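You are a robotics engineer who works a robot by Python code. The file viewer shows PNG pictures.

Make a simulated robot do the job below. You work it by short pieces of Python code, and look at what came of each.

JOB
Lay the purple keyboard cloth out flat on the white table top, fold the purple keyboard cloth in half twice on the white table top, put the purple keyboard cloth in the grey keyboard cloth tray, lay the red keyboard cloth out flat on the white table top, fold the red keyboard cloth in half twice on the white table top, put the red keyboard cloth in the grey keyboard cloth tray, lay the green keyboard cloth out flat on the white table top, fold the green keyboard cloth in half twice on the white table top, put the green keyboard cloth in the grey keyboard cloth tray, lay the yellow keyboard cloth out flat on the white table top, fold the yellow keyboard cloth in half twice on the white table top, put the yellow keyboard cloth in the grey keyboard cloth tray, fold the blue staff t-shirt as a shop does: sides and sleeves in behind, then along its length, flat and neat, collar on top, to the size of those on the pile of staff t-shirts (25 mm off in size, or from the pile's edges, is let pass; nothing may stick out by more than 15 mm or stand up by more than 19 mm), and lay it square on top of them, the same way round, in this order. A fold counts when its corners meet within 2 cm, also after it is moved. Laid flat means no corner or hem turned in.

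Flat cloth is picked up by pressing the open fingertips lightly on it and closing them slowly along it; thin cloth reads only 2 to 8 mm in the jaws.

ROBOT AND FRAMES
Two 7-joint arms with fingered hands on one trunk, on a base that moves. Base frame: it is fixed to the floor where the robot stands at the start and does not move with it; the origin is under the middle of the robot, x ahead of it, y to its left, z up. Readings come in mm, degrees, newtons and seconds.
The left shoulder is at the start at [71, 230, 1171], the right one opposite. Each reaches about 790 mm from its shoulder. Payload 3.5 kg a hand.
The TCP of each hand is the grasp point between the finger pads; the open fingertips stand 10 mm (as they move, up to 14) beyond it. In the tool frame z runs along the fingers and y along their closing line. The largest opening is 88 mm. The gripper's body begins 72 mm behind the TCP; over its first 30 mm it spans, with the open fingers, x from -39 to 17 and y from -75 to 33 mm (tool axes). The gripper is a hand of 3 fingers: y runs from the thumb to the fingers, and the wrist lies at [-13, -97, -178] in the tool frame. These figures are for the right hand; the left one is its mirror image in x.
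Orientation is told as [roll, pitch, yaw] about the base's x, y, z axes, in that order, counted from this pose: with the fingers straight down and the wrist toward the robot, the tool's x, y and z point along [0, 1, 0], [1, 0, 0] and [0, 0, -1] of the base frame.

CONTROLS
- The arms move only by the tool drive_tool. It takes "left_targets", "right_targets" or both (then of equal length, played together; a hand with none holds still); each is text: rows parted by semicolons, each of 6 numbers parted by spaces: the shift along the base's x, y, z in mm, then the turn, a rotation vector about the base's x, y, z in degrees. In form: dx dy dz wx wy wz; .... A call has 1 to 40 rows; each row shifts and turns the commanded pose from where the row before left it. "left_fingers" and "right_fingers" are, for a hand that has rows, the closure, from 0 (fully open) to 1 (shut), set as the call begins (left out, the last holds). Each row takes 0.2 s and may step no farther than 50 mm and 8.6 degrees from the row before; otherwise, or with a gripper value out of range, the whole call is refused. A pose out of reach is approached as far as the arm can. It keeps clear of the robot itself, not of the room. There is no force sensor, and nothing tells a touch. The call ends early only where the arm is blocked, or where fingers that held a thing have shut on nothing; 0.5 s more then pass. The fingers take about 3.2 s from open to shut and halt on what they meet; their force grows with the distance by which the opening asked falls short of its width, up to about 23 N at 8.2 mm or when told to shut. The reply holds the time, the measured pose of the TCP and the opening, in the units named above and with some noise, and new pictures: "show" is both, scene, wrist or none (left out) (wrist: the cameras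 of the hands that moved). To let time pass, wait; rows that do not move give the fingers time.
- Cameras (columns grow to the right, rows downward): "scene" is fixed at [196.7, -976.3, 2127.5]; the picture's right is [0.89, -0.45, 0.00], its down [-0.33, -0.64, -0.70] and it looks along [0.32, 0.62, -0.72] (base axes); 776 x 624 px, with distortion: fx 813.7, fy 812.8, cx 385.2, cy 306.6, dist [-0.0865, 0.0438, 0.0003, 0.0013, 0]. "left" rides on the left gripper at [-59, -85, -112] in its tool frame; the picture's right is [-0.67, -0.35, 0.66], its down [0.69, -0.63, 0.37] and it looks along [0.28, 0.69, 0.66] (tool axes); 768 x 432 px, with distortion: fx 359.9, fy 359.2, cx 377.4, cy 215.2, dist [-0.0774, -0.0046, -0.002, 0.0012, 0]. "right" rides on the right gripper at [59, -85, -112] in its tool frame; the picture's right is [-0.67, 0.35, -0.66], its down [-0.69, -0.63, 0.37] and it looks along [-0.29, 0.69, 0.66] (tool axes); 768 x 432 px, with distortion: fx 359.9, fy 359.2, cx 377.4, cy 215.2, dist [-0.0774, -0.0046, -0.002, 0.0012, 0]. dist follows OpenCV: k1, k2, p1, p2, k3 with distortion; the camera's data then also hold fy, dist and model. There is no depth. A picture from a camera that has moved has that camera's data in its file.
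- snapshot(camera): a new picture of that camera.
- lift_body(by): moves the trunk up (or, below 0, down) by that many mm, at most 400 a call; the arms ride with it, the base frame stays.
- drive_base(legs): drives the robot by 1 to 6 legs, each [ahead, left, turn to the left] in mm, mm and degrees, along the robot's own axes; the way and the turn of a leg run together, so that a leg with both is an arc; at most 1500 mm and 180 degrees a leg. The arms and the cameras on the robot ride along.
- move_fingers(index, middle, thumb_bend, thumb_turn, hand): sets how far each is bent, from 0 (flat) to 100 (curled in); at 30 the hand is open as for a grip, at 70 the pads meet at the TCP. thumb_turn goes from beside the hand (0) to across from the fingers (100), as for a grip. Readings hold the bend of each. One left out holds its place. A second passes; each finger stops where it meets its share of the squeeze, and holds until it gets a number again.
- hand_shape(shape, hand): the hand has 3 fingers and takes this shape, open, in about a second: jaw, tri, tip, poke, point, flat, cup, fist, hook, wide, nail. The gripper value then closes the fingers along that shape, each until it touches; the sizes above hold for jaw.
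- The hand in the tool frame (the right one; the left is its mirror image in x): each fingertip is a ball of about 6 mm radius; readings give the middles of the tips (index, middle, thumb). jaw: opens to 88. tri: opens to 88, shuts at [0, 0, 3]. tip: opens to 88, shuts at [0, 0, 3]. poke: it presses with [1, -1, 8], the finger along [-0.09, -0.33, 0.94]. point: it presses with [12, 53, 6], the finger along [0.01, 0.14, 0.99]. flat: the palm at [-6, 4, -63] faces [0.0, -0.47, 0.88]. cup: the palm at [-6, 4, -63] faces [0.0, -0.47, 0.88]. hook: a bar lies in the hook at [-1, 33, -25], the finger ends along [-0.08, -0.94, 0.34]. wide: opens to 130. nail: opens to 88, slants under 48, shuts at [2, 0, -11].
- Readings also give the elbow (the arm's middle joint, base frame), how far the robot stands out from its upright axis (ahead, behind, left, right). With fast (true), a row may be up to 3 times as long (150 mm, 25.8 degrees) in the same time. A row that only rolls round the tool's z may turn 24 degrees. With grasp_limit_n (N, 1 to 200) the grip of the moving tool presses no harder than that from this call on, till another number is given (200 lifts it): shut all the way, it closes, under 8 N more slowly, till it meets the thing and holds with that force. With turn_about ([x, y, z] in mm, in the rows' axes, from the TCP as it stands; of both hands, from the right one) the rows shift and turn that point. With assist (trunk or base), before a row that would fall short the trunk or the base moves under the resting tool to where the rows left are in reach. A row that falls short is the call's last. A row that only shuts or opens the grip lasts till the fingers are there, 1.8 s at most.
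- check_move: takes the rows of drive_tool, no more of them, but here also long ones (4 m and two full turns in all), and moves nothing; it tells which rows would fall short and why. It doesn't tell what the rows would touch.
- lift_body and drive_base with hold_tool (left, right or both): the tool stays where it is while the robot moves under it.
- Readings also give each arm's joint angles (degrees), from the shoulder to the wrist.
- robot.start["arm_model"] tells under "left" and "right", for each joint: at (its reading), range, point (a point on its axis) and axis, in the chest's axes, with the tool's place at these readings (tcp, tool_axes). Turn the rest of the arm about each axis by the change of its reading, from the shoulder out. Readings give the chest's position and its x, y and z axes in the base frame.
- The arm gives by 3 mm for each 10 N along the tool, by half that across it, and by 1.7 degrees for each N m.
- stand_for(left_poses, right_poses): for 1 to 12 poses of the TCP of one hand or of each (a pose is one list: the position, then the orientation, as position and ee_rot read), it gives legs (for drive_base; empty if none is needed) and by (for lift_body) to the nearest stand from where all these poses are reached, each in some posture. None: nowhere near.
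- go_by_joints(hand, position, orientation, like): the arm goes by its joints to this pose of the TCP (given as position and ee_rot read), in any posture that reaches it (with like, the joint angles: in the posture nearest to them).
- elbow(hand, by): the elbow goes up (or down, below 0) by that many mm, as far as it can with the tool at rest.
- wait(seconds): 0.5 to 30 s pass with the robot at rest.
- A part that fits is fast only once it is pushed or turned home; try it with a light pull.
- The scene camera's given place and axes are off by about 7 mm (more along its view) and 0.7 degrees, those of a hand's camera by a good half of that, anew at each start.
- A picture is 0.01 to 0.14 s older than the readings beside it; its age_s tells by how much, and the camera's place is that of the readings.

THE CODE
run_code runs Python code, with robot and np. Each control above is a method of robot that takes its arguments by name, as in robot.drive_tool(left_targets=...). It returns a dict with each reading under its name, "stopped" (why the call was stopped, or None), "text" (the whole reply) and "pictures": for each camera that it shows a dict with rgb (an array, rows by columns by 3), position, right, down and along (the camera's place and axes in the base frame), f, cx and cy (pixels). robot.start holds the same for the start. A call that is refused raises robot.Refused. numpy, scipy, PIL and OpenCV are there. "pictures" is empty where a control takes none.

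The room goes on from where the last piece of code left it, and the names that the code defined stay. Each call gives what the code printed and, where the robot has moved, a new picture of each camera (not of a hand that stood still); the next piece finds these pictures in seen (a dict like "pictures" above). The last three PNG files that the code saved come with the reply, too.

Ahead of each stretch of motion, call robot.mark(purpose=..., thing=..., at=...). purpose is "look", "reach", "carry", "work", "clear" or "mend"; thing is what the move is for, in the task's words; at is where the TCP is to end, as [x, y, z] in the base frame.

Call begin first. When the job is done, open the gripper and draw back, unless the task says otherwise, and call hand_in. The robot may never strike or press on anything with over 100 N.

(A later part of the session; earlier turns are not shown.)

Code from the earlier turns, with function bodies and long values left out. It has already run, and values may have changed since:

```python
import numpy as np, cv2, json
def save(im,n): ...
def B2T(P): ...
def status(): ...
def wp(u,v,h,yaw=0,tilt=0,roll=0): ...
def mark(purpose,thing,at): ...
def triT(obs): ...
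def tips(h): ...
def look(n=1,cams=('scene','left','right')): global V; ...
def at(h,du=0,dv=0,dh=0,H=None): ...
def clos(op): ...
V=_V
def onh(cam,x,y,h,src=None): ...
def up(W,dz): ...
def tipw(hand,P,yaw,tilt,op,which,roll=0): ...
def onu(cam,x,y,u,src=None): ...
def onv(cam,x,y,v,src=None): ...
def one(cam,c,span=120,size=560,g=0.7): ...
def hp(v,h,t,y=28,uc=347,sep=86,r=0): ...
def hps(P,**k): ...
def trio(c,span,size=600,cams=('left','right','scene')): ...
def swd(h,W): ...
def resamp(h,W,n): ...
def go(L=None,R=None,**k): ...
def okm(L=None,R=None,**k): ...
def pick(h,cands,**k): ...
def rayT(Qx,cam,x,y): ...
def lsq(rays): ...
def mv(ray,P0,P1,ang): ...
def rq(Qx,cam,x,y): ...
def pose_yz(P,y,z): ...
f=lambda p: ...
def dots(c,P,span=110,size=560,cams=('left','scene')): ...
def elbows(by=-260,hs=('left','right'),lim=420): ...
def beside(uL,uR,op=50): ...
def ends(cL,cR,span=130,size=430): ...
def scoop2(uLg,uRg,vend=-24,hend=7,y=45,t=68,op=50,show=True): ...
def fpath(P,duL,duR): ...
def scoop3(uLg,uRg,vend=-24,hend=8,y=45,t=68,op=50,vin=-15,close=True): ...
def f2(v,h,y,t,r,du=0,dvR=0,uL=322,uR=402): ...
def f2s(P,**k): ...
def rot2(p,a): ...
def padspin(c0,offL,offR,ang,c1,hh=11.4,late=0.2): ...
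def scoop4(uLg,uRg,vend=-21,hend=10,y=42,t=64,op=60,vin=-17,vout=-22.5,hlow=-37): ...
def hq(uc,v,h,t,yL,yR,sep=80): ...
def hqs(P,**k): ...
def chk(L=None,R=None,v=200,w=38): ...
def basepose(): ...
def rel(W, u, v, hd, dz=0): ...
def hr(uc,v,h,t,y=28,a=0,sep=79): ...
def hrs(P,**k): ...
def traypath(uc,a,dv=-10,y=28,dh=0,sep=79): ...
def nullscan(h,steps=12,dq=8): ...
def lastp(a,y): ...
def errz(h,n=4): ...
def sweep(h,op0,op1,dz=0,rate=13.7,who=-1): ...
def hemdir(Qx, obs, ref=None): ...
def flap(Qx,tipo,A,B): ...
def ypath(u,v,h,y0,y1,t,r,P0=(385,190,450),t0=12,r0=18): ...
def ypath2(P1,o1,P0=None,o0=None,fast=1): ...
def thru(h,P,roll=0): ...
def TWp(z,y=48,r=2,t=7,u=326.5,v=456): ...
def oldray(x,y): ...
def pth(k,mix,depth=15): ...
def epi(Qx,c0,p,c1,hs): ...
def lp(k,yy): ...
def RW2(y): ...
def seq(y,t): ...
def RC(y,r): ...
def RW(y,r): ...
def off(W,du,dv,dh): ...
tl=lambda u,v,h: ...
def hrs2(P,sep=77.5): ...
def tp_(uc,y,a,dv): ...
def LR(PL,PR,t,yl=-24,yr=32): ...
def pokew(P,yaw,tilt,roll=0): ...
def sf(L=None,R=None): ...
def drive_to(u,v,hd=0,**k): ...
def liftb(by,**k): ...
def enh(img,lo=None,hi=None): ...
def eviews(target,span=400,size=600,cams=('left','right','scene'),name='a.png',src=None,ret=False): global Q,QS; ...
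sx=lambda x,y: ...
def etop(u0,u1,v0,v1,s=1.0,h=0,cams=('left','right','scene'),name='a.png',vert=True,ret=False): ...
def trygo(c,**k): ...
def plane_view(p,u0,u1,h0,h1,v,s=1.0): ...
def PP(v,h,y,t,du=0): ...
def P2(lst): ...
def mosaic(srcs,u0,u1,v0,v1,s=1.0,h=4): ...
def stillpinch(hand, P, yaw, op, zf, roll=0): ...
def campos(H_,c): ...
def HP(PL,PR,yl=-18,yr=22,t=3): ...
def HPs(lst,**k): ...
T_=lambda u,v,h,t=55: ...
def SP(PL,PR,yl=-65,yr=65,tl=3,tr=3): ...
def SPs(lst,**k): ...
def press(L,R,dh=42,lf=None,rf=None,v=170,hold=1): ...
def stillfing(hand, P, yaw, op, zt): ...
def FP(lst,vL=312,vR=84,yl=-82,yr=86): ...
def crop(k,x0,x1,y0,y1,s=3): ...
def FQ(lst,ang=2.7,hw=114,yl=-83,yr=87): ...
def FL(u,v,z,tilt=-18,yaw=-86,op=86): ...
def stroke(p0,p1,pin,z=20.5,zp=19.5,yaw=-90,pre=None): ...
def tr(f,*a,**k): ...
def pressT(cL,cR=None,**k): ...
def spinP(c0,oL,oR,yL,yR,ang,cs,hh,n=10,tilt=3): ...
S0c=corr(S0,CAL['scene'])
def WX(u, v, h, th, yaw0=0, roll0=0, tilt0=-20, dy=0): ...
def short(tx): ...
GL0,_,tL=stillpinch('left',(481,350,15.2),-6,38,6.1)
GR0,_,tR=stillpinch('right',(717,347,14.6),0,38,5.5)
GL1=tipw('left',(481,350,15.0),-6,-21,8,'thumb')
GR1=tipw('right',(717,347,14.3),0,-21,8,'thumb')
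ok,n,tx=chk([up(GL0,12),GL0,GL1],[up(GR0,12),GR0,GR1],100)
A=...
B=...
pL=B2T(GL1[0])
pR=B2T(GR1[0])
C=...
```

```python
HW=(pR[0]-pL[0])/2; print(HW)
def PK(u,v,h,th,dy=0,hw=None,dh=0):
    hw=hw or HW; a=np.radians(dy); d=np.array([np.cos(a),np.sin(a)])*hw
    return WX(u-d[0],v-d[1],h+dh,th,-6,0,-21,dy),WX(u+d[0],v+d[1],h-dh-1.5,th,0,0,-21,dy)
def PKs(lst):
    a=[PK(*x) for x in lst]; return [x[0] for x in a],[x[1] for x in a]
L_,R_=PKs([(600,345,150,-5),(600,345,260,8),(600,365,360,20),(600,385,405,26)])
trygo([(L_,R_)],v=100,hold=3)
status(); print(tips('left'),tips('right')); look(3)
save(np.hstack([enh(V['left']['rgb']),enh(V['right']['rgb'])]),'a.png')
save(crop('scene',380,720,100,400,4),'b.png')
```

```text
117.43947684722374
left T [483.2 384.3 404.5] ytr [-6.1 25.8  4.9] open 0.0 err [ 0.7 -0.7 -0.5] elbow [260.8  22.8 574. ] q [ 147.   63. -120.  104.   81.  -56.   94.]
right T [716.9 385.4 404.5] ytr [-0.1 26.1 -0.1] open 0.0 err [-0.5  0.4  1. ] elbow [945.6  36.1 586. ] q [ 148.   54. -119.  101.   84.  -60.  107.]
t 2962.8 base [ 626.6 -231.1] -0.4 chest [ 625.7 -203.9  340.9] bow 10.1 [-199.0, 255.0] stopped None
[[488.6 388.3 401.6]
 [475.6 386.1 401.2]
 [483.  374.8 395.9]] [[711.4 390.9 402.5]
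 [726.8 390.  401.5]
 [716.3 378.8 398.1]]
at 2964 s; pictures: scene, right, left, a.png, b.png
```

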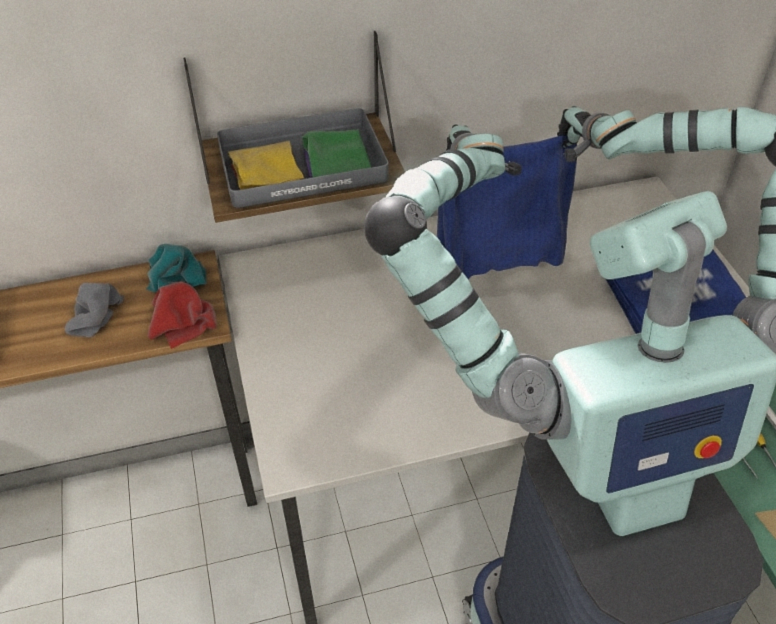

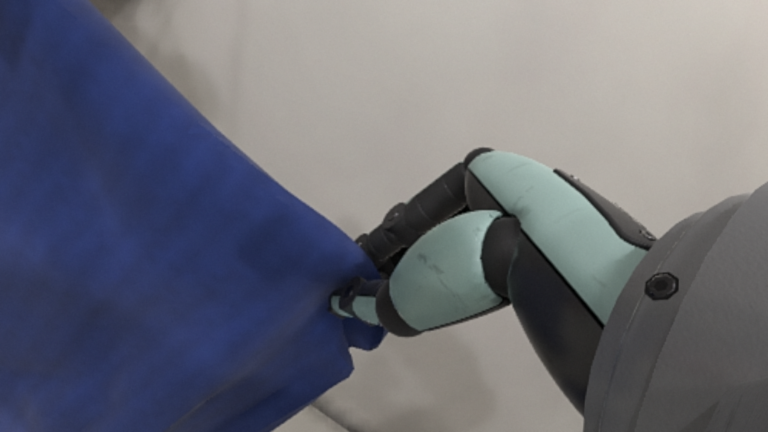

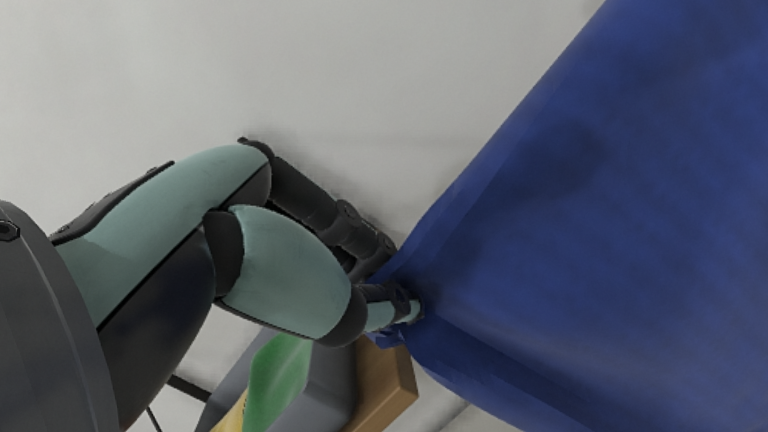

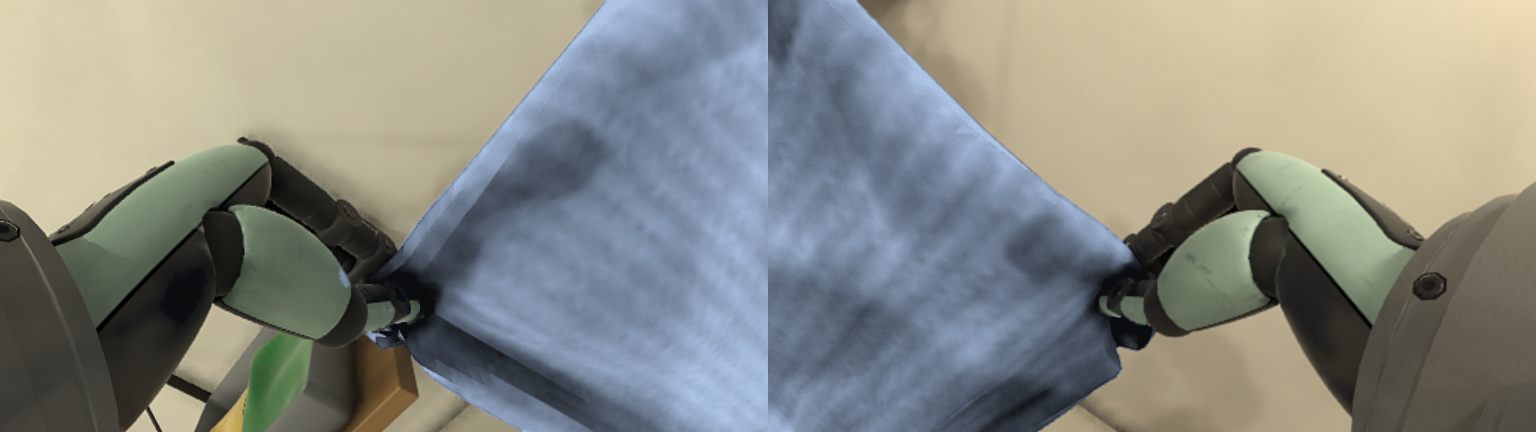

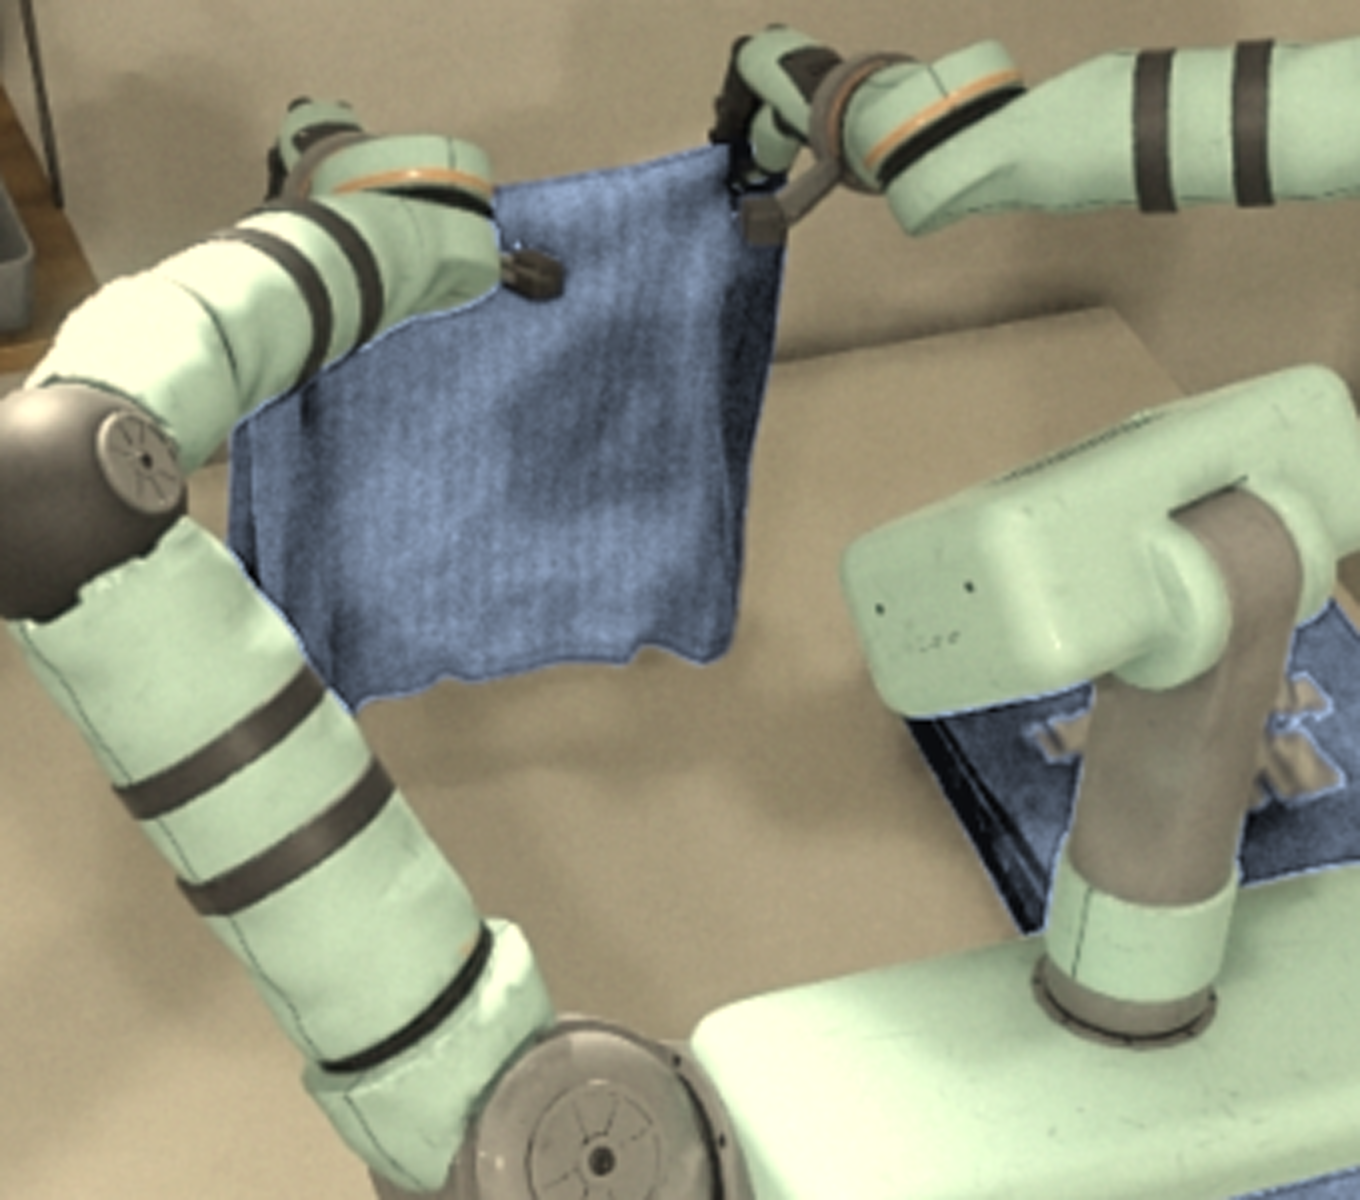

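```python
for nm,(x,y) in dict(nl=(775,598),nr=(1105,535),fr=(908,260),fl=(597,310),tl=(648,279),tr=(810,252)).items():
    print(nm,onh('scene',400+x/3,150+y/3,41,{'scene':S0c}).round(0))
for x,y in((360,708),(560,662),(715,662)): print([onv('scene',380+x/4,100+y/4,vv) for vv in(345,365,385)])
def LAY(vh): return 999+(vh-85)*0.03
pathA=[(800,420,405,36,0),(1000,462,400,44,-2),(LAY(465),465,345,44,-2.2),(LAY(410),410,335,44,-2.2),(LAY(350),350,322,44,-2.2),(LAY(250),250,250,42,-2.2)]
pathB=[(LAY(160),160,155,40,-2.2),(LAY(120),120,88,38,-2.2),(LAY(100),100,60,38,-2.2),(LAY(55),55,62,38,-2.2)]
for st in((605,-215,-22),(605,-235,-22),(605,-255,-22),(605,-225,-28),(605,-250,-28),(605,-215,-15)):
    LA,RA=PKs(pathA[1:]); LB,RB=PKs(pathB)
    ok,n,tx=chk([rel(w,*st) for w in LA],[rel(w,*st) for w in RA],250,43)
    ok2,n2,tx2=chk([rel(w,*st) for w in LA+LB],[rel(w,*st) for w in RA+RB],250,43)
    print(st,ok,n,'' if ok else short(tx),'||',ok2,n2,'' if ok2 else short(tx2))
```

```text
nl [863.  88.  41.]
nr [1131.   77.   41.]
fr [1147.  386.   41.]
fl [872. 398.  41.]
tl [928. 421.  41.]
tr [1073.  416.   41.]
[array([522. , 345. , 101.8]), array([530.6, 365. ,  80.6]), array([539.3, 385. ,  59.4])]
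[array([639.3, 345. , 107.4]), array([650. , 365. ,  86.3]), array([660.7, 385. ,  65.2])]
[array([737., 345.,  83.]), array([749.3, 365. ,  61.5]), array([761.6, 385. ,  40. ])]
(605, -215, -22) True 18  || False 27 left hand would fall short: row 25, 26, 27 (row 25: the arm would meet the robot's body; short by 21.0 mm and 0.0 degrees; no clear posture reaches th
(605, -235, -22) True 18  || False 27 left hand would fall short: row 26, 27 (row 26: the arm would meet the robot's body; short by 18.0 mm and 0.0 degrees; no clear posture reaches the la
(605, -255, -22) False 19 right hand would fall short: row 9 (row 9: the arm is stretched; short by 11.0 mm and 3.0 degrees; another posture of the arm reaches the last pose; w || False 28 left hand would fall short: row 28 (row 28: the arm would meet the robot's body; short by 16.0 mm and 0.0 degrees; no clear posture reaches the last p | right hand would fall short: row 9 (row 9: the arm is stretched; short by 11.0 mm and 3.0 degrees; another posture of the arm reaches the last pose; w
(605, -225, -28) False 18 right hand would fall short: row 8 (row 8: the arm is stretched; short by 8.0 mm and 3.0 degrees; another posture of the arm reaches the last pose; wi || False 26 left hand would fall short: row 25, 26 (row 25: the arm would meet the robot's body; short by 17.0 mm and 0.0 degrees; no clear posture reaches the la | right hand would fall short: row 8 (row 8: the arm is stretched; short by 10.0 mm and 2.0 degrees; another posture of the arm reaches the last pose; w
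(605, -250, -28) False 19 right hand would fall short: row 7, 8, 9 (row 7: the arm is stretched; short by 11.0 mm and 2.0 degrees; another posture of the arm reaches the last p || False 28 left hand would fall short: row 28 (row 28: the arm would meet the robot's body; short by 9.0 mm and 0.0 degrees; no clear posture reaches the last po | right hand would fall short: row 7, 8, 9 (row 7: the arm is stretched; short by 14.0 mm and 3.0 degrees; another posture of the arm reaches the last p
(605, -215, -15) False 20 left hand would fall short: row 10 (row 10: the arm would meet the robot's body; short by 5.0 mm and 1.0 degrees; another posture of the arm reaches t || False 29 left hand would fall short: row 10, 26, 27, 28, 29 (row 10: the arm would meet the robot's body; short by 6.0 mm and 1.0 degrees; no clear posture rea
at 2965 s; pictures: scene
```

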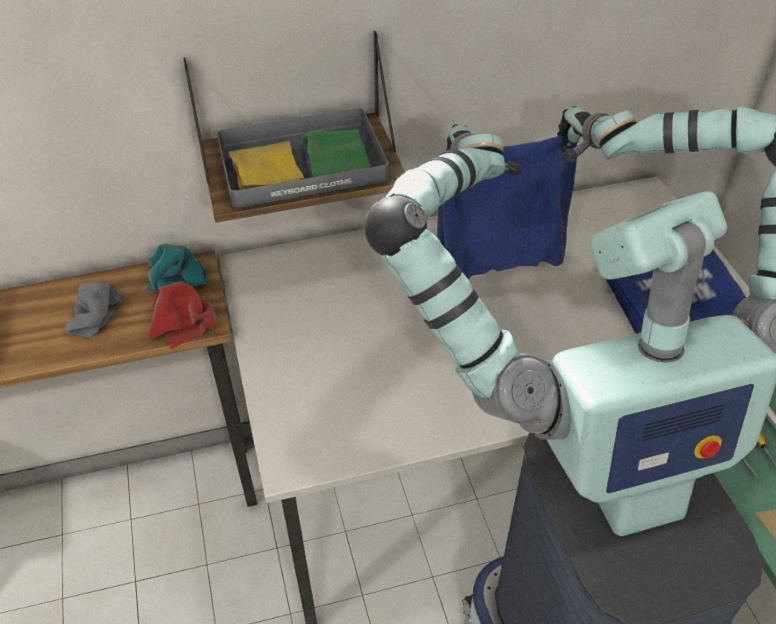

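```python
wc=[onv('scene',400+x/3,150+y/3,680,{'scene':S0c}) for x,y in((1020,0),(935,245))]; print(wc)
assert wc[0][0]>1260
def LAY(vh): return 997+(vh-83)*0.04
drive_to(605,-224,-22); status()
L_,R_=PKs([(920,425,405,36,-12),(LAY(462),462,398,44,-2.3)])
trygo([(L_,R_)],v=100,w=20,hold=4)
status(); print(tips('left'),tips('right')); look(3)
save(np.hstack([enh(V['left']['rgb']),enh(V['right']['rgb'])]),'a.png')
save(crop('scene',500,776,70,370,4),'b.png')
```

```text
[array([1439.1,  680. ,   42.9]), array([1446.9,  680. , -260.5])]
left T [689.9 402.5 404.4] ytr [-27.   25.9   4.9] open 0.0 err [0. 0. 0.] elbow [353.9 144.4 574. ] q [ 147.   63. -120.  104.   81.  -56.   95.]
right T [908.5 319.8 404.4] ytr [-21.   26.1  -0.1] open 0.0 err [0. 0. 0.] elbow [998.  -87.8 586. ] q [ 148.   54. -119.  101.   84.  -60.  107.]
t 2967.1 base [ 604.7 -224.8] -20.8 chest [ 612.7 -197.9  340.9] bow 10.1 [-199.0, 255.0] stopped None
left T [895.5 466.  398.2] ytr [-10.7  43.5   7.9] open 0.0 err [ 0.7 -0.7  0.2] elbow [612.7 138.2 477. ] q [ 130.   11. -117.   42.   80.  -72.  108.]
right T [1130.6  456.6  396.7] ytr [-2.4 44.  -0.1] open 0.0 err [ 1.1 -0.7  0.2] elbow [1015.4   -4.5  479. ] q [ 123.   43. -146.   40.   58.   22.   83.]
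t 2972.4 base [ 604.7 -224.8] -20.8 chest [ 615.4 -197.9  341. ] bow 10.1 [-199.0, 255.0] stopped None
[[901.3 470.6 397.1]
 [888.1 469.  395.7]
 [896.  458.9 386.6]] [[1125.3  462.7  396.5]
 [1140.7  461.6  395.3]
 [1129.9  451.8  387.9]]
at 2973 s; pictures: scene, right, left, a.png, b.png
```

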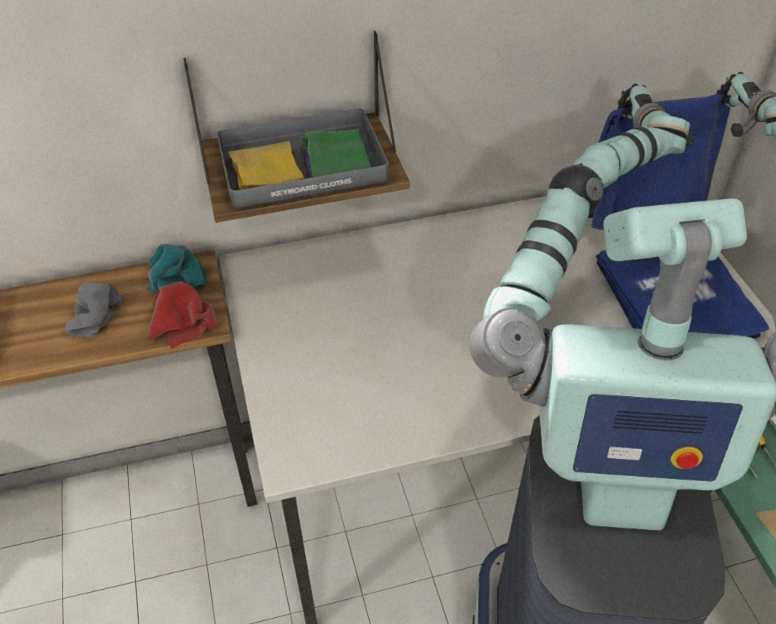

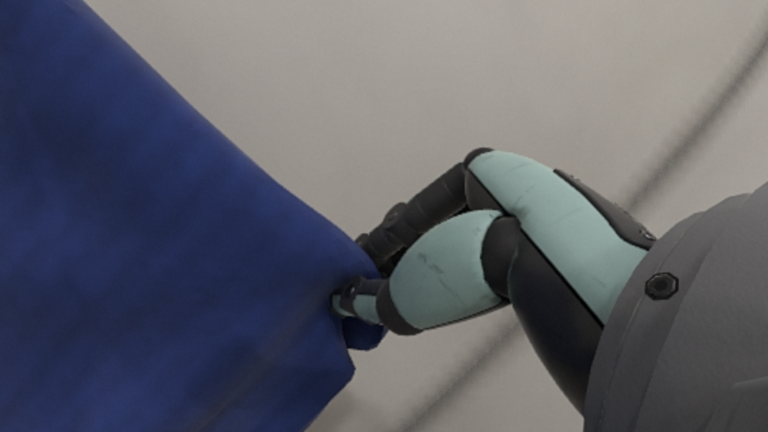

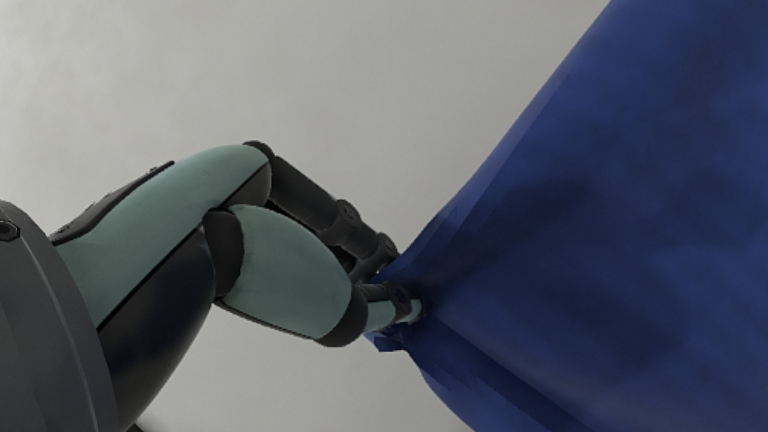

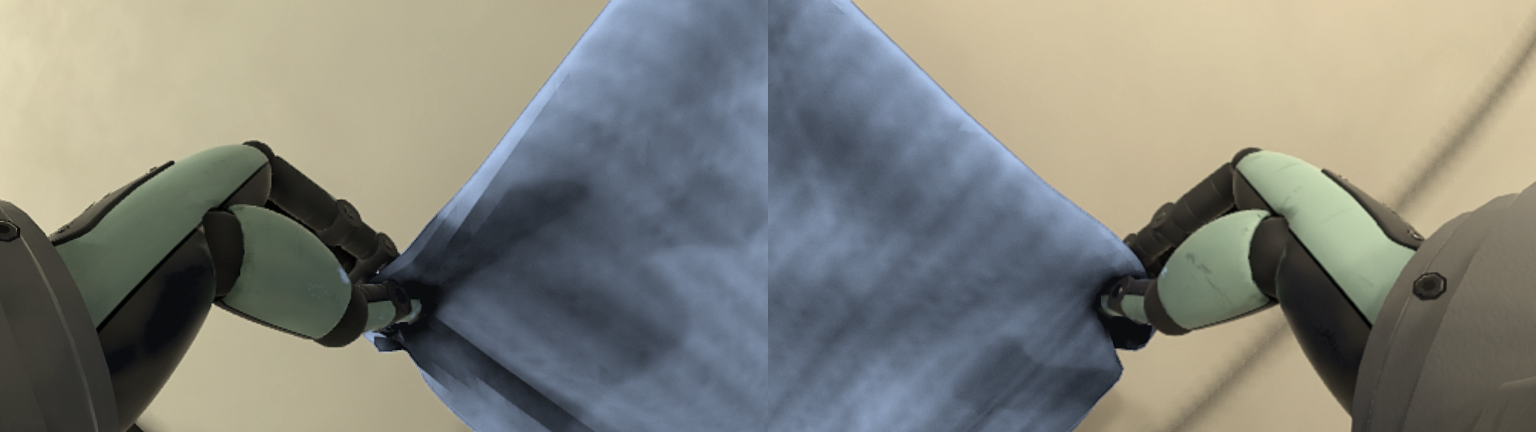

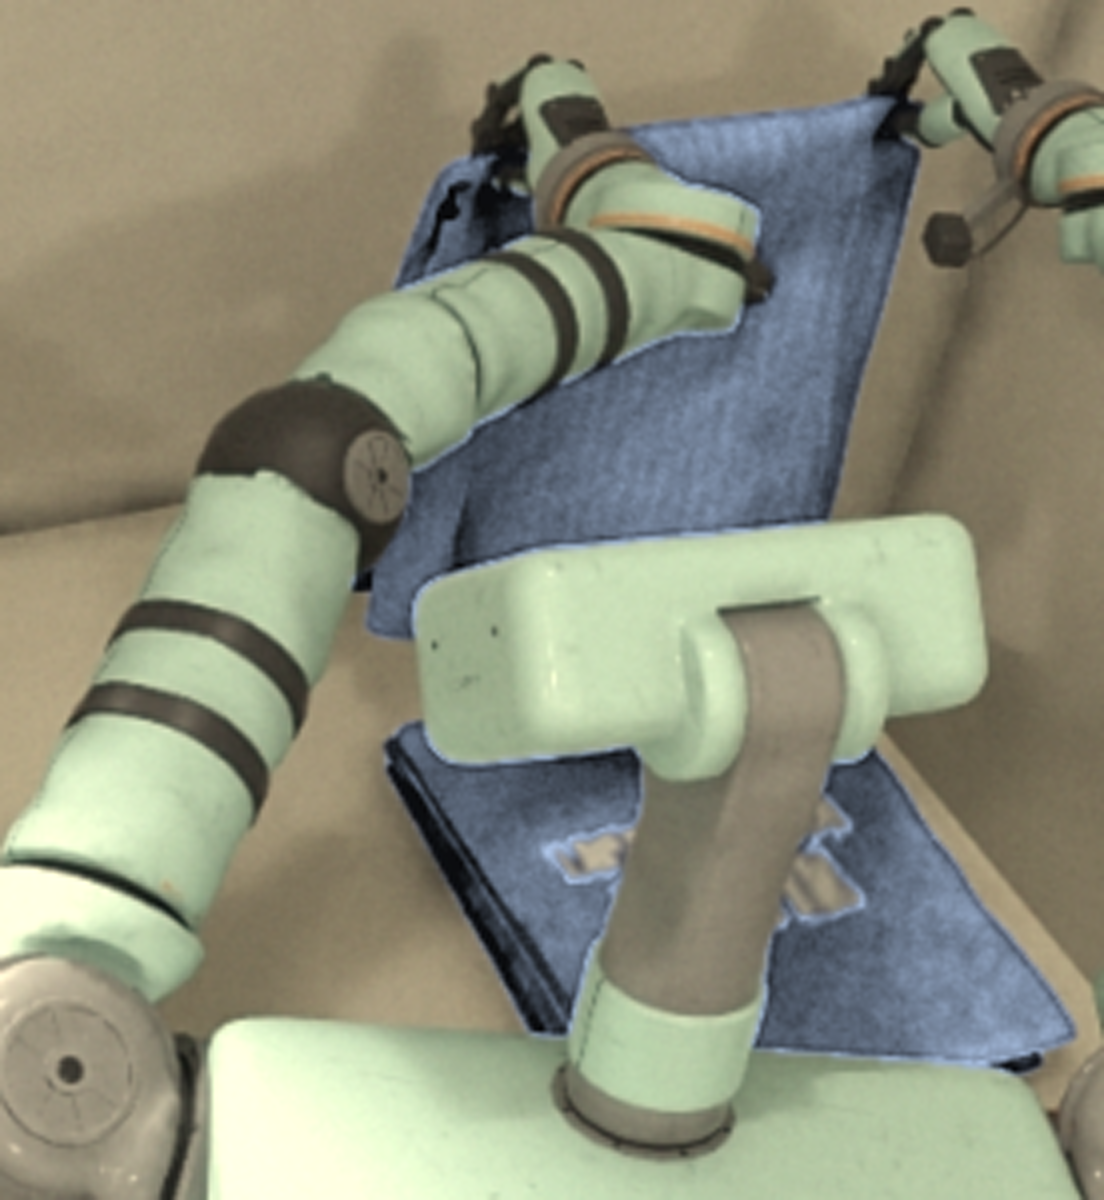

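```python
print([onu('scene',592,227.5,uu) for uu in(870,880,890)])
L_,R_=PKs([(LAY(463),463,340,44,-2.3),(LAY(410),410,326,44,-2.3),(LAY(350),350,310,44,-2.3),(LAY(300),300,282,43,-2.3),(LAY(255),255,245,42,-2.3)])
trygo([(L_,R_)],v=70,w=20,hold=2)
status(); print(tips('left'),tips('right')); look(3)
save(np.hstack([enh(V['left']['rgb']),enh(V['right']['rgb'])]),'a.png')
save(crop('scene',500,776,70,370,4),'b.png')
```

```text
[array([870. , 449.4,  79.5]), array([880. , 464.3,  64.7]), array([890. , 479.3,  49.8])]
left T [886.9 259.2 245.5] ytr [-10.1  41.8   7.2] open 0.0 err [ 0.4 -0.6  0.5] elbow [622.3 136.1 463. ] q [ 128.    9. -106.   88.   91. -122.  164.]
right T [1122.1  249.9  243.2] ytr [-2.4 42.1 -0.1] open 0.0 err [ 0.9 -0.3 -0.3] elbow [1157.1 -228.2  343. ] q [ 53.  86. -46. 107.  23. -18.  78.]
t 2978.8 base [ 604.7 -224.8] -20.8 chest [ 616.  -199.1  340.4] bow 10.1 [-199.0, 255.0] stopped None
[[892.7 263.8 244.2]
 [879.5 262.1 242.8]
 [887.5 251.7 234.1]] [[1116.8  256.   242.8]
 [1132.1  254.9  241.6]
 [1121.4  244.9  234.6]]
at 2979 s; pictures: scene, right, left, a.png, b.png
```

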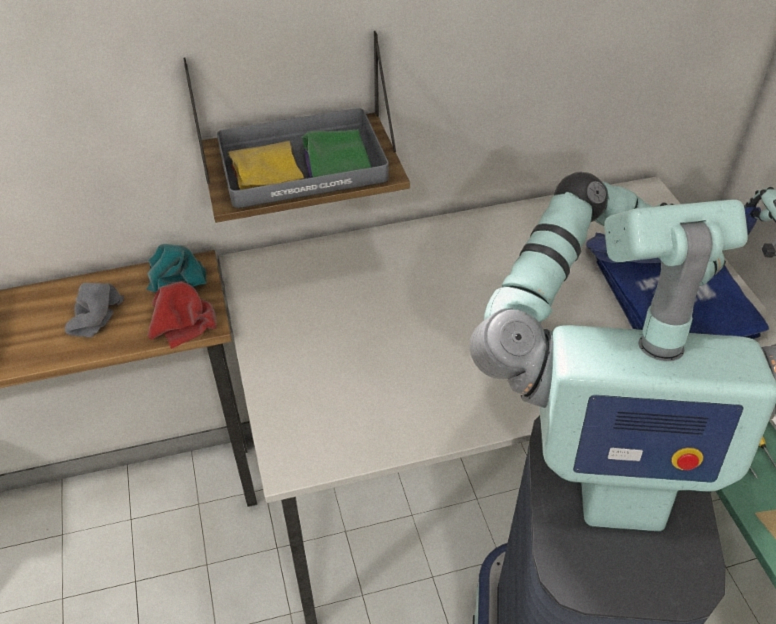

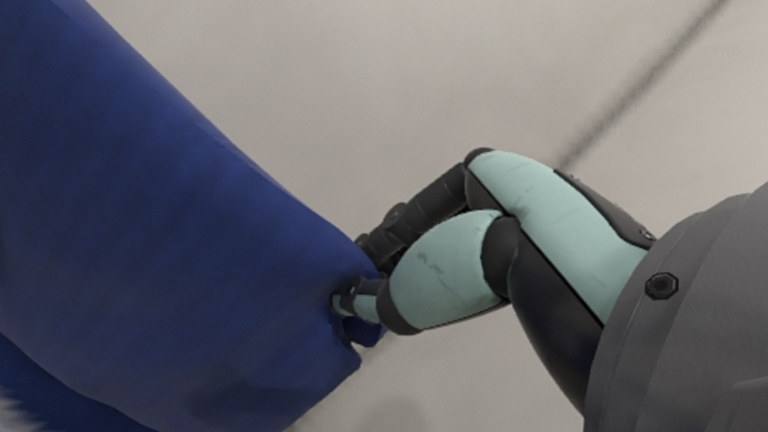

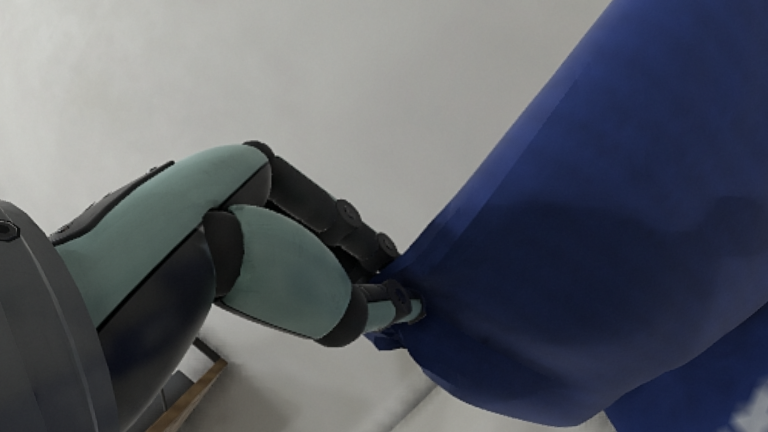

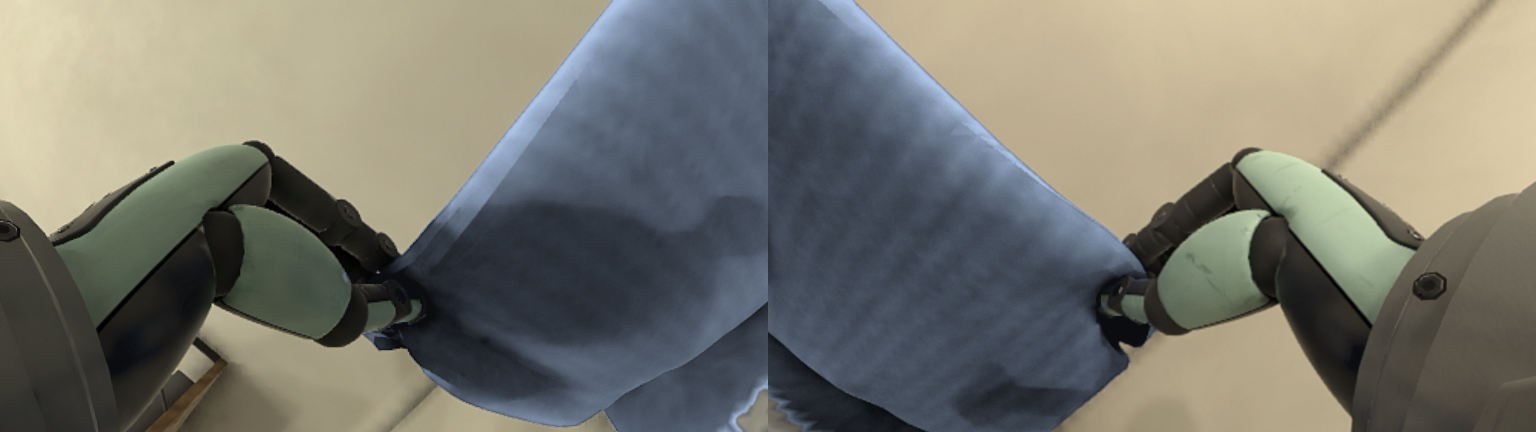

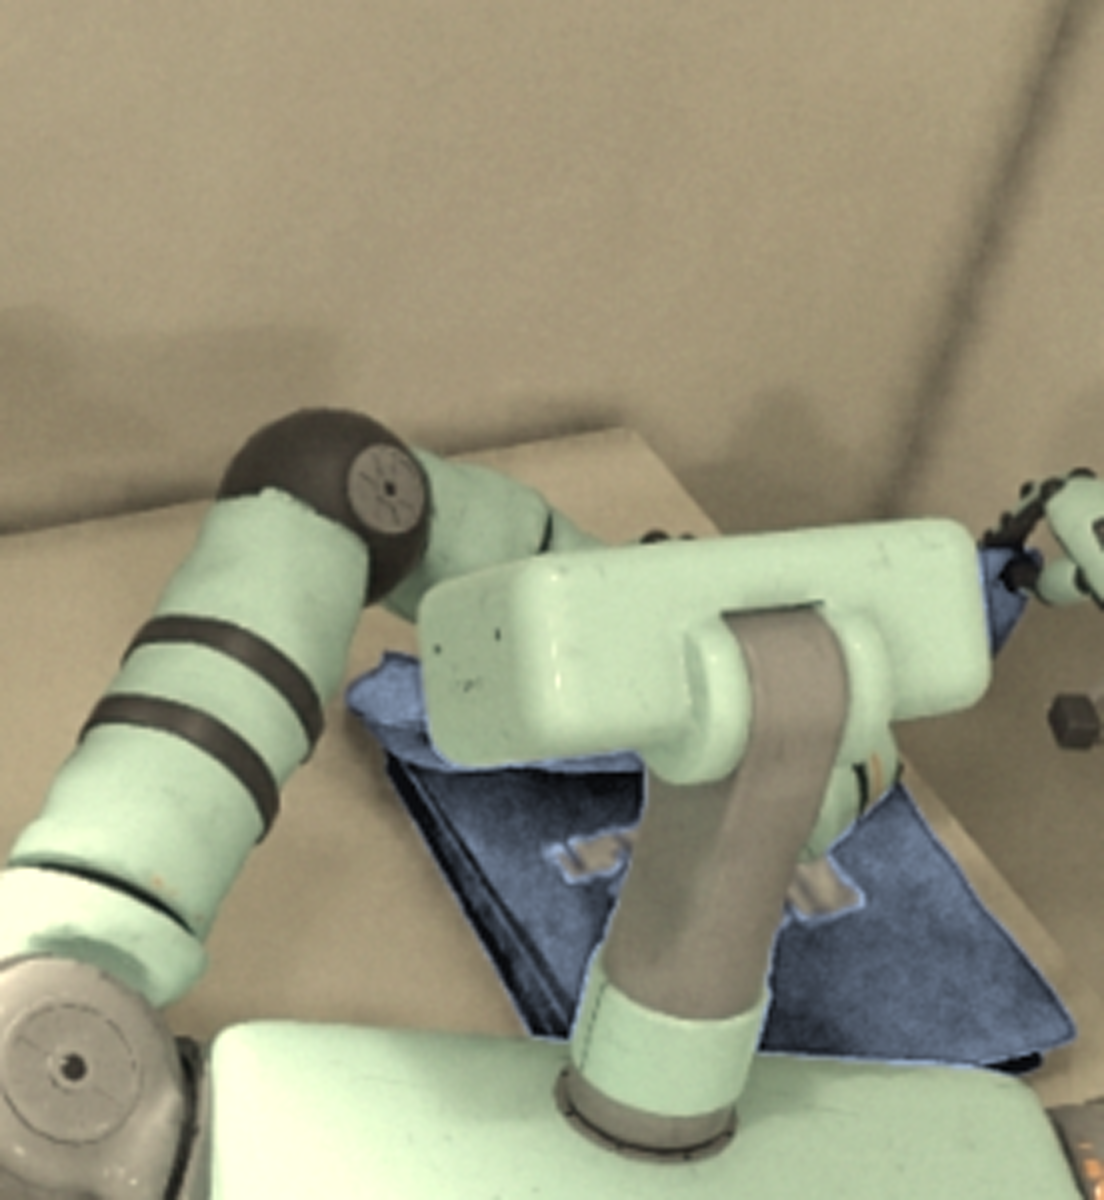

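```python
print(onh('scene',587,244.5,45))
pB=[(LAY(226),226,238,42,-2.3),(LAY(180),180,190,41,-2.3),(LAY(141),141,135,40,-2.3),(LAY(118),118,88,39,-2.3)]
pC=[(LAY(105),105,62,38,-2.3),(LAY(55),55,62,38,-2.3)]
LB,RB=PKs(pB+pC); sel=None
for st in((612,-300,-20.8),(612,-325,-20.8),(612,-280,-20.8)):
    ok,n,tx=chk([rel(w,*st) for w in LB],[rel(w,*st) for w in RB],200,43); print(st,ok,n,'' if ok else short(tx))
    if ok and sel is None: sel=st
assert sel
r=drive_to(*sel,hold_tool='both'); status()
L_,R_=PKs(pB)
trygo([(L_,R_)],v=65,w=20,hold=2)
status(); print(tips('left'),tips('right')); look(3)
save(np.hstack([enh(V['left']['rgb']),enh(V['right']['rgb'])]),'a.png')
save(crop('scene',540,776,170,400,5),'b.png')
```

```text
[854.5 430.2  45. ]
(612, -300, -20.8) True 9 
(612, -325, -20.8) True 10 
(612, -280, -20.8) True 9 
left T [886.5 259.7 245.4] ytr [-10.   41.8   7.2] open 0.0 err [0. 0. 0.] elbow [604.3  90.5 446. ] q [ 122.   14. -107.   82.   77. -110.  151.]
right T [1121.3  250.4  243.9] ytr [-2.4 42.1  0.1] open 0.0 err [0. 0. 0.] elbow [1154.2 -228.8  333. ] q [ 68.  75. -58.  93.  30. -19.  69.]
t 2982.1 base [ 611.5 -299.1] -20.8 chest [ 622.9 -273.9  340.4] bow 10.1 [-199.0, 256.0] stopped None
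left T [880.7 122.9  87.6] ytr [-9.6 38.8  6.8] open 0.0 err [-0.4  0.2 -0.4] elbow [607.6  69.7 225. ] q [  81.   -0.  -86.   84.   65. -157.  170.]
right T [1115.9  113.5   86.1] ytr [-2.5 38.9 -0. ] open 0.0 err [ 0.1  0.2 -0.4] elbow [1141.  -356.2  227. ] q [ 18.  71. -26. 108.  -0. -15.  76.]
t 2986.4 base [ 611.5 -299.1] -20.8 chest [ 622.6 -274.7  340.5] bow 10.1 [-199.0, 256.0] stopped None
[[887.4 126.3  84.4]
 [873.2 125.6  84.8]
 [881.2 114.8  76.6]] [[1110.5  119.6   85.4]
 [1125.9  118.3   84.2]
 [1115.1  108.    77.8]]
at 2988 s; pictures: scene, right, left, a.png, b.png
```

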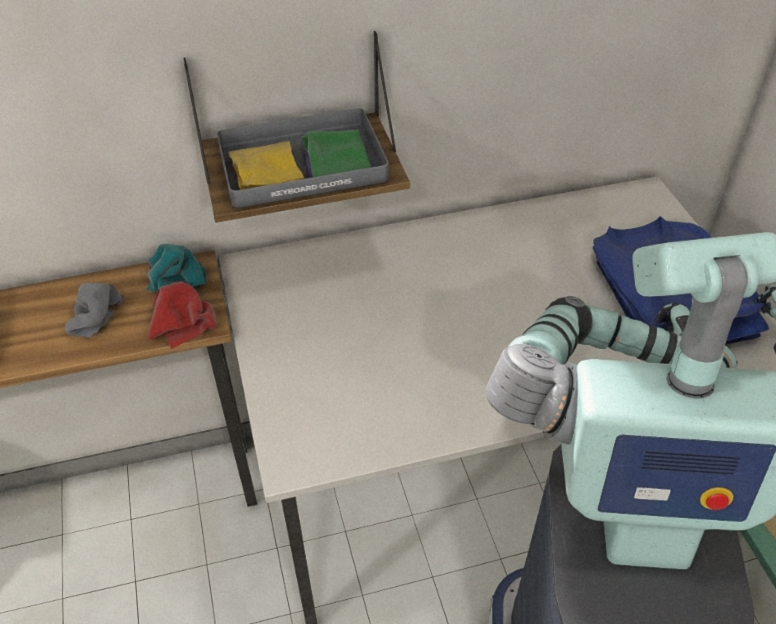

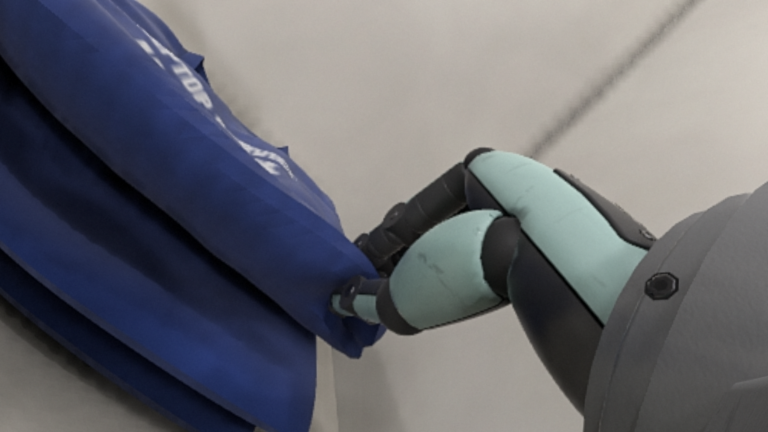

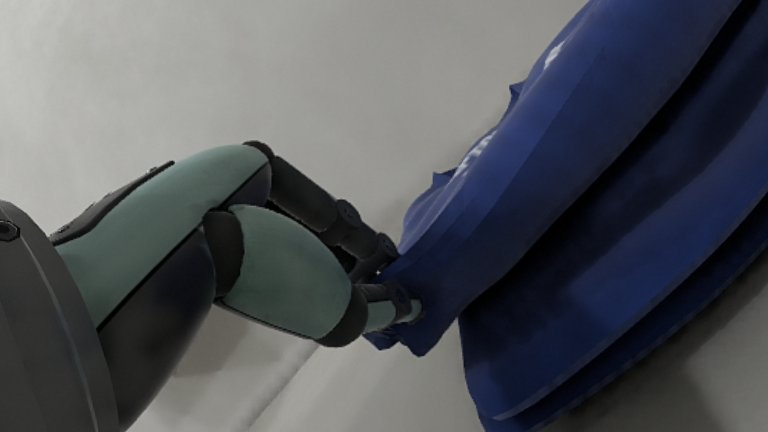

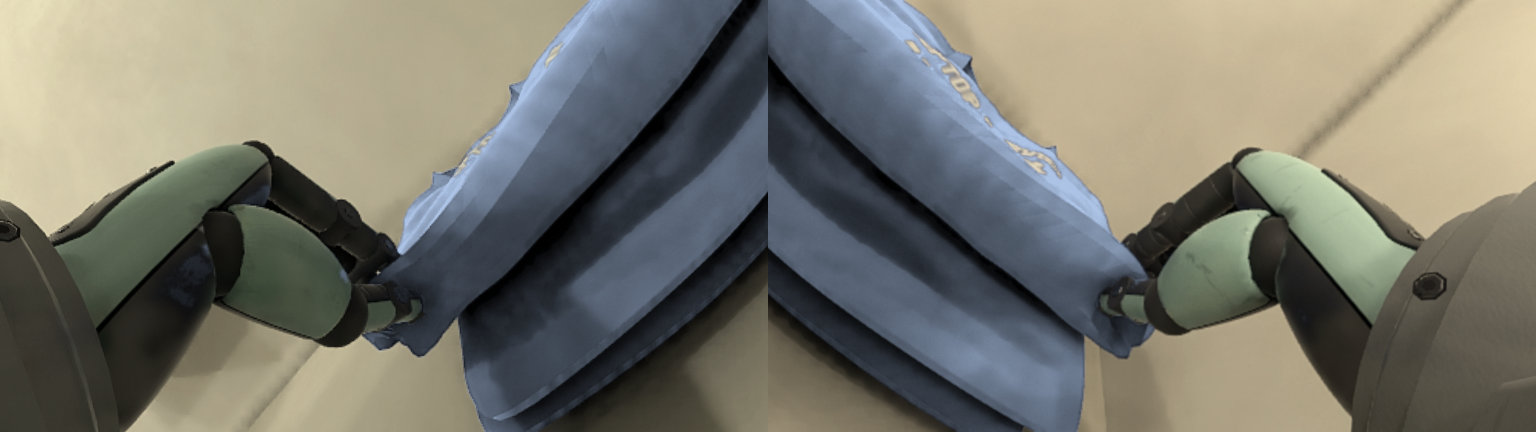

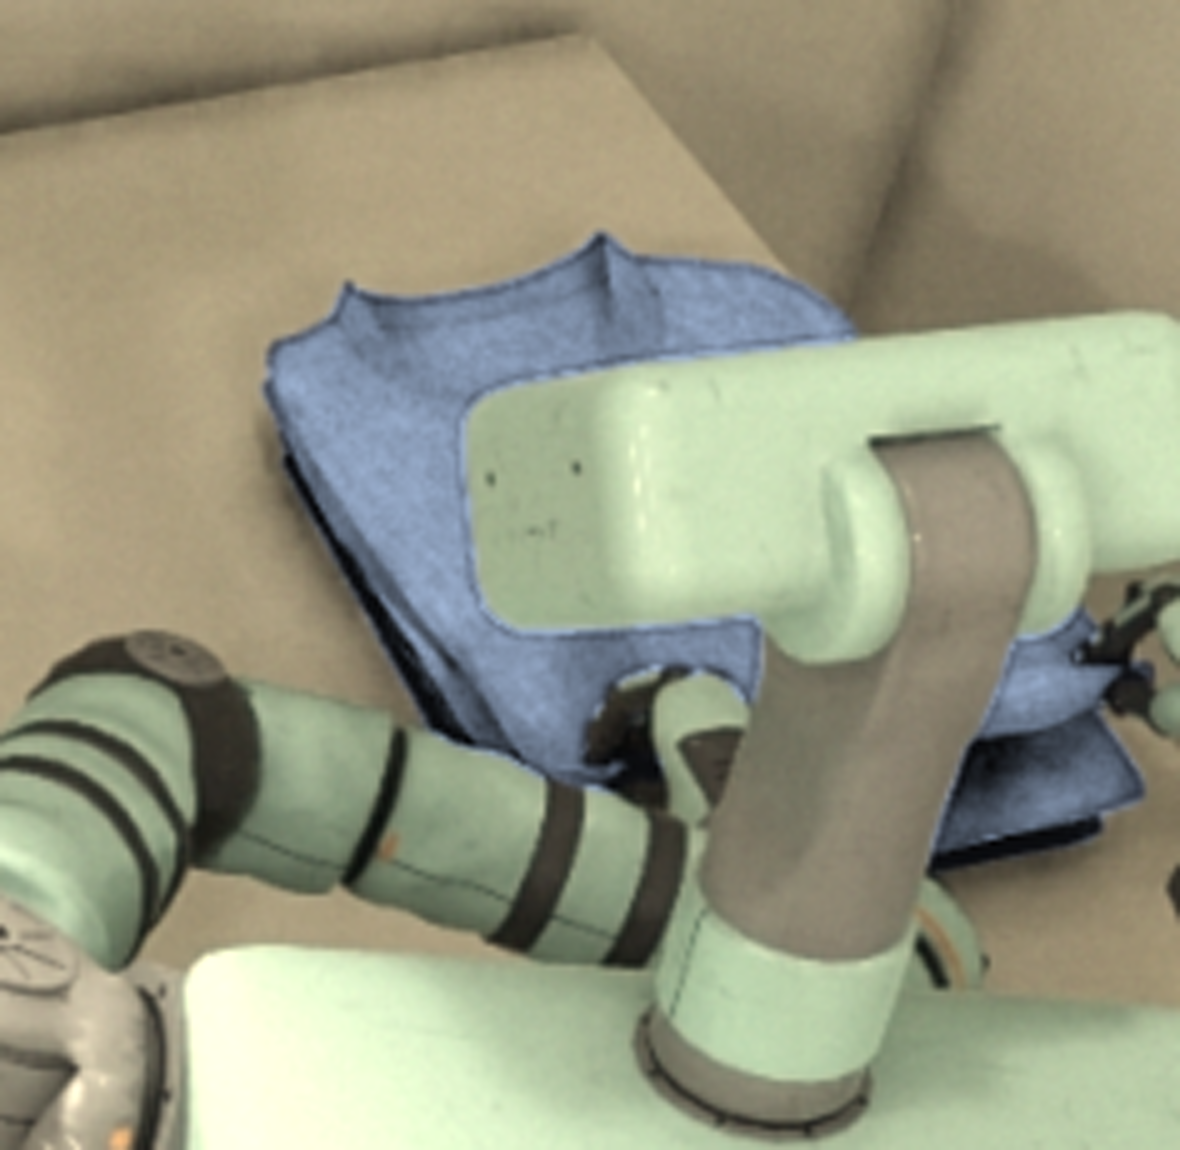

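```python
print(triT([(V['scene'],610,226.8),(V['left'],434,173),(V['right'],203,56)]))
print(triT([(V['scene'],660.2,216.8),(V['left'],511,85),(V['right'],287,147)]))
for hh in(55,62): print(onh('scene',540+272/5,170+347/5,hh).round(0),onh('scene',540+266/5,170+388/5,hh-10).round(0),onh('scene',540+765/5,170+268/5,hh).round(0))
print('pile near corners',onh('left',492,418,41).round(0),onh('scene',540+1143/5,170+797/5,41).round(0),onh('right',310,425,41).round(0))
save(np.hstack([eviews((885,115,65),span=200,size=700,cams=('left',),ret=True),eviews((1110,108,65),span=200,size=700,cams=('right',),ret=True)]),'a.png')
save(np.hstack([etop(820,1180,40,300,2.4,41,cams=(c,),ret=True) for c in('left','right')]),'b.png')
```

```text
(array([921.8, 451.5,  68.2]), [0.6, 1.9, 1.6])
(array([1066.1,  459.5,   61.8]), [2.0, 4.2, 2.5])
[873. 433.  55.] [864. 416.  45.] [1137.  423.   55.]
[869. 426.  62.] [860. 409.  52.] [1131.  416.   62.]
pile near corners [880.  76.  41.] [1129.   74.   41.] [1131.   82.   41.]
at 2988 s; pictures: a.png, b.png
```

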